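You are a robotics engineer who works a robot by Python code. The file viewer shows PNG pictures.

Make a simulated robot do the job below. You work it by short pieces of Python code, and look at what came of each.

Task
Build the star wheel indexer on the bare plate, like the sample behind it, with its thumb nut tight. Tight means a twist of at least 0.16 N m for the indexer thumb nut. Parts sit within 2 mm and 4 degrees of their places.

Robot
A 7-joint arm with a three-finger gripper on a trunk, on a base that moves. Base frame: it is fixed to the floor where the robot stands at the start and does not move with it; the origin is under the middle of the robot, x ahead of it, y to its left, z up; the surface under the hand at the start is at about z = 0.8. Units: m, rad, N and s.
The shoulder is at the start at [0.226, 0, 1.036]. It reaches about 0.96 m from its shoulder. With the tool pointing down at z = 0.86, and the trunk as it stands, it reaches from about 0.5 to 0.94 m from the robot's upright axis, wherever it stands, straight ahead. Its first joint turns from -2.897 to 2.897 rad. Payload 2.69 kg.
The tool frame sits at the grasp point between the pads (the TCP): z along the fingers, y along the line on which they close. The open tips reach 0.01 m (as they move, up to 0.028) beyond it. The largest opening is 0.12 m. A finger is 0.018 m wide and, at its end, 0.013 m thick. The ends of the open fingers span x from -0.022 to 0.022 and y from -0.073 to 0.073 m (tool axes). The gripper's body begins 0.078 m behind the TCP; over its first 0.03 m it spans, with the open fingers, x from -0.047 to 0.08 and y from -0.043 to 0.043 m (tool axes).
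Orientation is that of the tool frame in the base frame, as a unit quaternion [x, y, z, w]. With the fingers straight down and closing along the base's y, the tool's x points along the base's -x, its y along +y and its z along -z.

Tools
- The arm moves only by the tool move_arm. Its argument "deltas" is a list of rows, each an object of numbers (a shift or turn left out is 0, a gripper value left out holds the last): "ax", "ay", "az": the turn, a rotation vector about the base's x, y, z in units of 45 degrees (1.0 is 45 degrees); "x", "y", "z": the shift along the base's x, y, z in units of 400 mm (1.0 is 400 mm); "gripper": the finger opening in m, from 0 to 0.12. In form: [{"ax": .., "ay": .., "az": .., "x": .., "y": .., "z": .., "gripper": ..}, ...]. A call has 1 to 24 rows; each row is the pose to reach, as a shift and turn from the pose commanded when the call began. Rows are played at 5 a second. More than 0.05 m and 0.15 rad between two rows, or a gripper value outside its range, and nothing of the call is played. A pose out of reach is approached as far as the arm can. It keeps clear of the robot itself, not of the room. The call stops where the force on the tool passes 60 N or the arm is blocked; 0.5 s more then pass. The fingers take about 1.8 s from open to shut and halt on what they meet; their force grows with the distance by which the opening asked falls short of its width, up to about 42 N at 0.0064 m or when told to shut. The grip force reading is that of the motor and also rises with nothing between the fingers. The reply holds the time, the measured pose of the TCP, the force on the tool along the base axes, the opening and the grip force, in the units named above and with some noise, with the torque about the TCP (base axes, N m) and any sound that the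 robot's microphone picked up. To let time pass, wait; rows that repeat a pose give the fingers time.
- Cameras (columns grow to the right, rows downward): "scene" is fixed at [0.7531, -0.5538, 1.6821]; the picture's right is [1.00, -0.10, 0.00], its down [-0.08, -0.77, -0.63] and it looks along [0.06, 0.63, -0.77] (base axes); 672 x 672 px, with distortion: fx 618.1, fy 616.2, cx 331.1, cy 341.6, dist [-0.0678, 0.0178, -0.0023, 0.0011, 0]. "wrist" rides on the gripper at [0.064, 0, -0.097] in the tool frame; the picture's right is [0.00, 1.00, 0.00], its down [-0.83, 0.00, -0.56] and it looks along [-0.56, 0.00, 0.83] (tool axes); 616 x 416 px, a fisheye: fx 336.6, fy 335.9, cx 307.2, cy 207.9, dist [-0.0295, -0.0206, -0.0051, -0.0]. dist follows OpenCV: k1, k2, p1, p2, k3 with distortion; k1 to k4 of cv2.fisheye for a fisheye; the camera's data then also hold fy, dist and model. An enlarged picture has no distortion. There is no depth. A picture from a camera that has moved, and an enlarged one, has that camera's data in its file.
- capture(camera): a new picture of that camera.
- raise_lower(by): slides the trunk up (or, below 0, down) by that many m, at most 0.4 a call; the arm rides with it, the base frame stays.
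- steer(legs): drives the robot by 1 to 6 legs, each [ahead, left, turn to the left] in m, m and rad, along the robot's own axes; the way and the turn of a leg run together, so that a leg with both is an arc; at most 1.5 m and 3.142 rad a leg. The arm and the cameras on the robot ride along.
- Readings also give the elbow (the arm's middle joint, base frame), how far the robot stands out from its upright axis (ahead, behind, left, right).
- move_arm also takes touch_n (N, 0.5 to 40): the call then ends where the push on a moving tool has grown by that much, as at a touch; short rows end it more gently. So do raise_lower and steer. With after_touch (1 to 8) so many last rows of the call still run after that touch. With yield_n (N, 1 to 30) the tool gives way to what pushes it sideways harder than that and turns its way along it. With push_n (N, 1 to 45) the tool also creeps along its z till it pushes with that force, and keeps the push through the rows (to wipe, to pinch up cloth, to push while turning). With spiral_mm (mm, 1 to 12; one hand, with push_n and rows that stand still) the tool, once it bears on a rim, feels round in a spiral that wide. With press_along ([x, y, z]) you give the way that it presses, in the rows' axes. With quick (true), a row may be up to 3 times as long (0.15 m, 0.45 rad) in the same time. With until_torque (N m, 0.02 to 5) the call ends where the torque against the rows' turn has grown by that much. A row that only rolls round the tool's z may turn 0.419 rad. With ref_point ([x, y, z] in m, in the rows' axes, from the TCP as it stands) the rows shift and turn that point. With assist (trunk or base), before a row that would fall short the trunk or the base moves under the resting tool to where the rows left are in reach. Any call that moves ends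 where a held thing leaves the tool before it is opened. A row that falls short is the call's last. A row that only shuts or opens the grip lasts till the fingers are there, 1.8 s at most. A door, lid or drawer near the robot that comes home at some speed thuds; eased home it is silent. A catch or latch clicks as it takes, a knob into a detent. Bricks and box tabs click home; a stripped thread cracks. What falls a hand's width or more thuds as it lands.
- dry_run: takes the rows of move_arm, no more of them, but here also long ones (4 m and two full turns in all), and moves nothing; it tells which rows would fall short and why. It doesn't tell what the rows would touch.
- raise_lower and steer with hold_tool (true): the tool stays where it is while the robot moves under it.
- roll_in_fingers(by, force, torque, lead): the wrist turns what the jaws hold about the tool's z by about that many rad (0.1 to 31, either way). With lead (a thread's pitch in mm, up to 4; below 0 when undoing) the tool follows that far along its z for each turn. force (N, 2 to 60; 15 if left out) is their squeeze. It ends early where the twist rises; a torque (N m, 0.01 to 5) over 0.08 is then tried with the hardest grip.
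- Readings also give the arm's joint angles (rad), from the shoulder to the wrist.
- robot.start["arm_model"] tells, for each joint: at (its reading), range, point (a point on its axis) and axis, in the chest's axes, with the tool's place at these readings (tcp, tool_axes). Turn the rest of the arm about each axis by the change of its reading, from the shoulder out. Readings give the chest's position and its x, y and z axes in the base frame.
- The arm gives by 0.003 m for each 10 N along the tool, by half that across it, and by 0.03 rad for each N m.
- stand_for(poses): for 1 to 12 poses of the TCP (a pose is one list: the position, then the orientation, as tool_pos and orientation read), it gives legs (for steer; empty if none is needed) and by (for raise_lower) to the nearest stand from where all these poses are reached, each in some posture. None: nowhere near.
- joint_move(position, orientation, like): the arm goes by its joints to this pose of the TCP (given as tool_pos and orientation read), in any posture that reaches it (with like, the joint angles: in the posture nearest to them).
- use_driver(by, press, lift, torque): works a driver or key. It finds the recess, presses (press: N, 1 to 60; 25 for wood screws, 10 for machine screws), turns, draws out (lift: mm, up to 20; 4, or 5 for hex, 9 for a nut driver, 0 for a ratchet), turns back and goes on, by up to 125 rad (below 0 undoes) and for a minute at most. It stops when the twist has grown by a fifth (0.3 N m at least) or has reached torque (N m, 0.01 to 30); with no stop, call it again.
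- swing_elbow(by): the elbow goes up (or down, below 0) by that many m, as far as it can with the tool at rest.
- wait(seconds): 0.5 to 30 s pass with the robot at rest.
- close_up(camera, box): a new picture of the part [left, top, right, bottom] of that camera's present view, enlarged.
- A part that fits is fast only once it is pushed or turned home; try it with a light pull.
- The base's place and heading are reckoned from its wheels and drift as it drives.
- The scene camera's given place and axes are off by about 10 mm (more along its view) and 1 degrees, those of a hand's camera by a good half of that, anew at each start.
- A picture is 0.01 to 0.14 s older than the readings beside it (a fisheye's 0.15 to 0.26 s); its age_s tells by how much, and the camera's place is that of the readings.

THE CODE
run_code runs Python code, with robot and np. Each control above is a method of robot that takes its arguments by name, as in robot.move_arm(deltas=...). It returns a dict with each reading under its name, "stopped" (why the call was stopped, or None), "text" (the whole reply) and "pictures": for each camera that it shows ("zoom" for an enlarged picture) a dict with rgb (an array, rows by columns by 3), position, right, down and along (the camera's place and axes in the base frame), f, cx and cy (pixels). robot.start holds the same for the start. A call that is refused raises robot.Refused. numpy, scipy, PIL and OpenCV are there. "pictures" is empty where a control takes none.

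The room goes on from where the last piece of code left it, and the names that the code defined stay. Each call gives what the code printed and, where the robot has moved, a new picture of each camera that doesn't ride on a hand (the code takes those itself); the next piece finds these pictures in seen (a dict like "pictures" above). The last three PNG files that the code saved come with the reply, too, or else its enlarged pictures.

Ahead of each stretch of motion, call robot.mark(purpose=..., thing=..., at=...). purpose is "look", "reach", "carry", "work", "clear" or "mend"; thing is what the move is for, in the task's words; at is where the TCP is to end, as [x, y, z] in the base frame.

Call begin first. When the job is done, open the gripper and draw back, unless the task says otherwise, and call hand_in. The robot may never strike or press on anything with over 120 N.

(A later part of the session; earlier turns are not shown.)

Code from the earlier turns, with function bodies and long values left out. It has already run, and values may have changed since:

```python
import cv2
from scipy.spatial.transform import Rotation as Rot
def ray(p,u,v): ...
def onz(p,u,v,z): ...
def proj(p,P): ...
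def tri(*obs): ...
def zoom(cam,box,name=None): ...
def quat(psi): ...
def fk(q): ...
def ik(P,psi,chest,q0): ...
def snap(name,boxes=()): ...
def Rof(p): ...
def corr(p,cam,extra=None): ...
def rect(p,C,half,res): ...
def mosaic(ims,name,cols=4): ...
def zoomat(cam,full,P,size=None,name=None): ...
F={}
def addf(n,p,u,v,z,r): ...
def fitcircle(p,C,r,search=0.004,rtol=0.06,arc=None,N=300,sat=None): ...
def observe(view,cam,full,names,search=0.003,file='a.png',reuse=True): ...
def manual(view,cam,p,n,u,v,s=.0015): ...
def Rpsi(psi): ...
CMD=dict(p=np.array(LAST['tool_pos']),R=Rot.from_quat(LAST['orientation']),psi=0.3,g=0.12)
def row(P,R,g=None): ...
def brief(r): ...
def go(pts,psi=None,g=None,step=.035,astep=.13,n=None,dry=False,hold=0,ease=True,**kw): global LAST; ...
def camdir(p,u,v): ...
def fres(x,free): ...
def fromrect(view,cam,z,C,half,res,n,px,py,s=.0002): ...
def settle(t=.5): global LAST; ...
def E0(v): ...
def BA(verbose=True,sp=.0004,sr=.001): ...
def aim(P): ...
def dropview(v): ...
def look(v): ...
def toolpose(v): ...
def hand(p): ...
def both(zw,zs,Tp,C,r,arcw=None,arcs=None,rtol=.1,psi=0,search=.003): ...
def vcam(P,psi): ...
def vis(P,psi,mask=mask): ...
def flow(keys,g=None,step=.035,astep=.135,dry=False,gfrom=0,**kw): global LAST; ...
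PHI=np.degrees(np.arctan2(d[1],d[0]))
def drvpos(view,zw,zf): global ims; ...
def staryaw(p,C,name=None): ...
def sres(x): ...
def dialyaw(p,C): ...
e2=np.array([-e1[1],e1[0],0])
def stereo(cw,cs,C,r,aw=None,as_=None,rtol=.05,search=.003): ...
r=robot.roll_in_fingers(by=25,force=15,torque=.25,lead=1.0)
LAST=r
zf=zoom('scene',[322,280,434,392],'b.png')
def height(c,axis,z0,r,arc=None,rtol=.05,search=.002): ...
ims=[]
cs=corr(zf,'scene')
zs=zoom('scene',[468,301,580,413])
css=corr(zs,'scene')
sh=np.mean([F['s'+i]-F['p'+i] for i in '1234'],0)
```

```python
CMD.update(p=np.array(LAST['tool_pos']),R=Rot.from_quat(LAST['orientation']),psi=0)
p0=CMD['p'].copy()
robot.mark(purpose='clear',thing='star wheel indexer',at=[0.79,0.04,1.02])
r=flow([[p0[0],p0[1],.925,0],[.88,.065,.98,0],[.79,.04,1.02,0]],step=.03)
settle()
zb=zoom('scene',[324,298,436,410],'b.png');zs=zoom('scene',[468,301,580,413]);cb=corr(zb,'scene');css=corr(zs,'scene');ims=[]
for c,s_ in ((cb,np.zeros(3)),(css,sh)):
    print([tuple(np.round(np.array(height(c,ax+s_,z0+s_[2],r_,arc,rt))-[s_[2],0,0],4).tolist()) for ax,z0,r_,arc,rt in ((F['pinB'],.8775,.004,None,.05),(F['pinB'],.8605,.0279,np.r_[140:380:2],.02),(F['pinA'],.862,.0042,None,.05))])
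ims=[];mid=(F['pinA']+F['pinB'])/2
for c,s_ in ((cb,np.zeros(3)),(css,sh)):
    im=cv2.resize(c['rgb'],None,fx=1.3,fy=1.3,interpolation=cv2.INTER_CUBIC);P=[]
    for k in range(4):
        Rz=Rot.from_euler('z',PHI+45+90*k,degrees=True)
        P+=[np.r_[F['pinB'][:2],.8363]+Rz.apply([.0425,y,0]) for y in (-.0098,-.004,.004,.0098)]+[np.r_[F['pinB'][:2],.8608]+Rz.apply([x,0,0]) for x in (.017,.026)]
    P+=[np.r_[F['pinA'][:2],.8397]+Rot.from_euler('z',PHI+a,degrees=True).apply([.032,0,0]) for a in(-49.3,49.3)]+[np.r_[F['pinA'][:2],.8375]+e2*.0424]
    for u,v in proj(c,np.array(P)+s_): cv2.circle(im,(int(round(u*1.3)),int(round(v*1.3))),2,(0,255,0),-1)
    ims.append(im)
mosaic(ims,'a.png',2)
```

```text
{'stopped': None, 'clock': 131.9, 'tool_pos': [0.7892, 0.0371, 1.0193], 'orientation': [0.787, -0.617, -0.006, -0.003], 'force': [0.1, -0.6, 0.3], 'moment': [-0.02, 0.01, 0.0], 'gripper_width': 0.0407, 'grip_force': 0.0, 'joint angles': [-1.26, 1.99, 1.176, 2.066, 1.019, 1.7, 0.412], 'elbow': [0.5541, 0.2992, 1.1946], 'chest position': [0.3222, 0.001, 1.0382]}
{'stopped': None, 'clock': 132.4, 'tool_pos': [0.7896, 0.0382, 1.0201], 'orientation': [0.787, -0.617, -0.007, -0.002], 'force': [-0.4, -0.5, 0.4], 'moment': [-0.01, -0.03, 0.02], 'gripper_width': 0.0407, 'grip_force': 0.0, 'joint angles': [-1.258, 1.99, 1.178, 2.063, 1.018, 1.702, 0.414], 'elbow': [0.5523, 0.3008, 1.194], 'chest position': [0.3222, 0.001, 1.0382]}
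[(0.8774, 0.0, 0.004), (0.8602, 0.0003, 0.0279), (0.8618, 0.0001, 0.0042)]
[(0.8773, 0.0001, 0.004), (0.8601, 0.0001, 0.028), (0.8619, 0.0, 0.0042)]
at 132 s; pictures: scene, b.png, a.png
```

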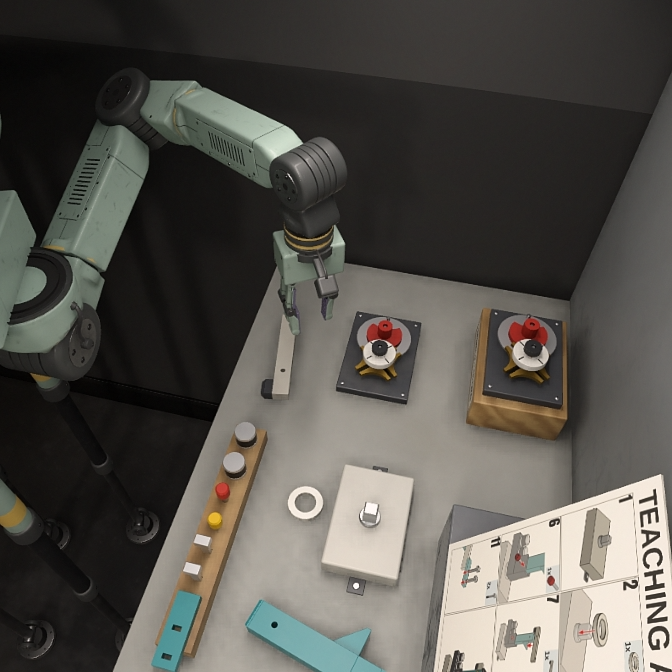

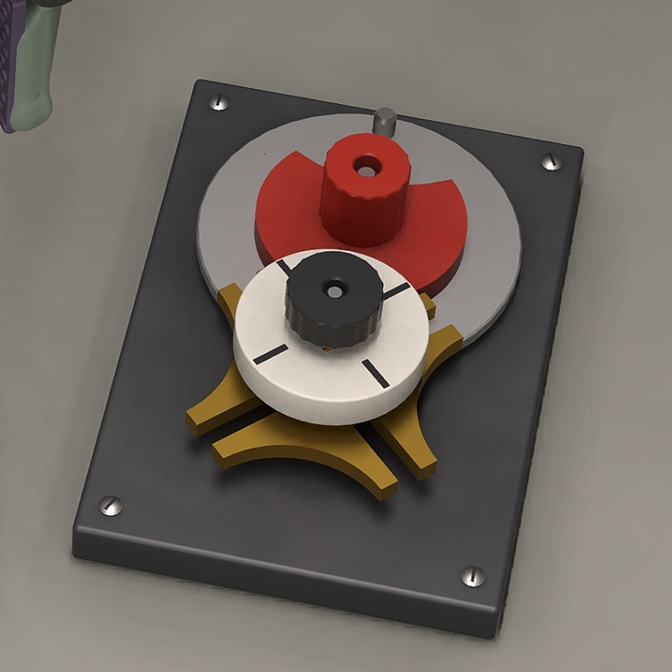

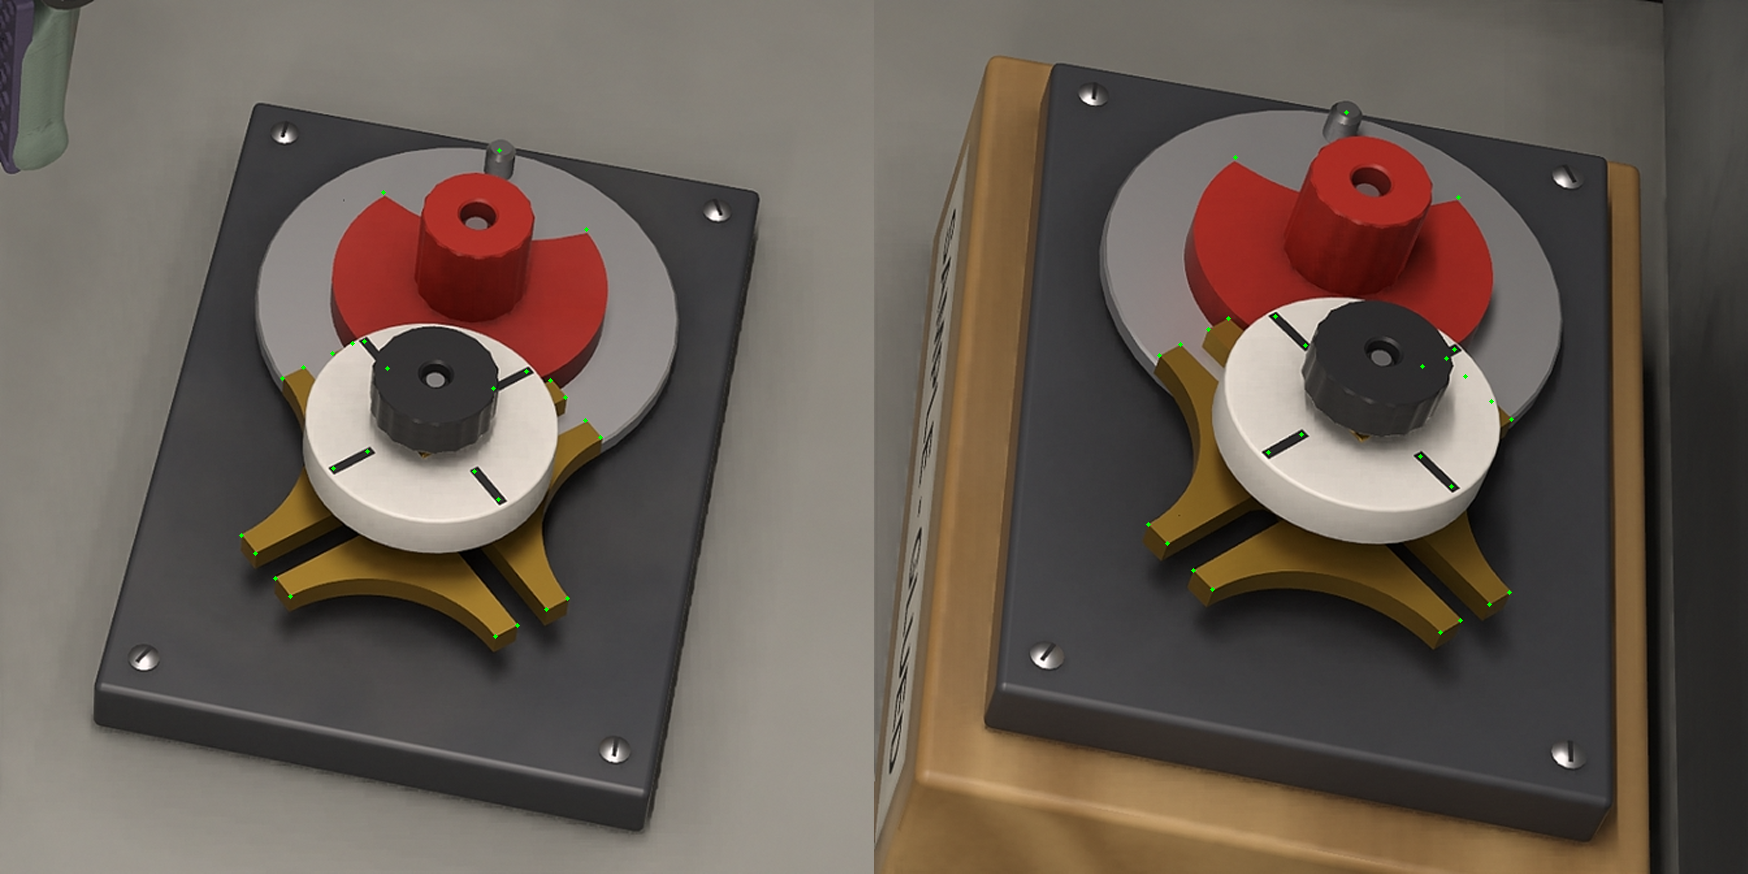

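Request:
hand_in()

```text
Handed in.
```

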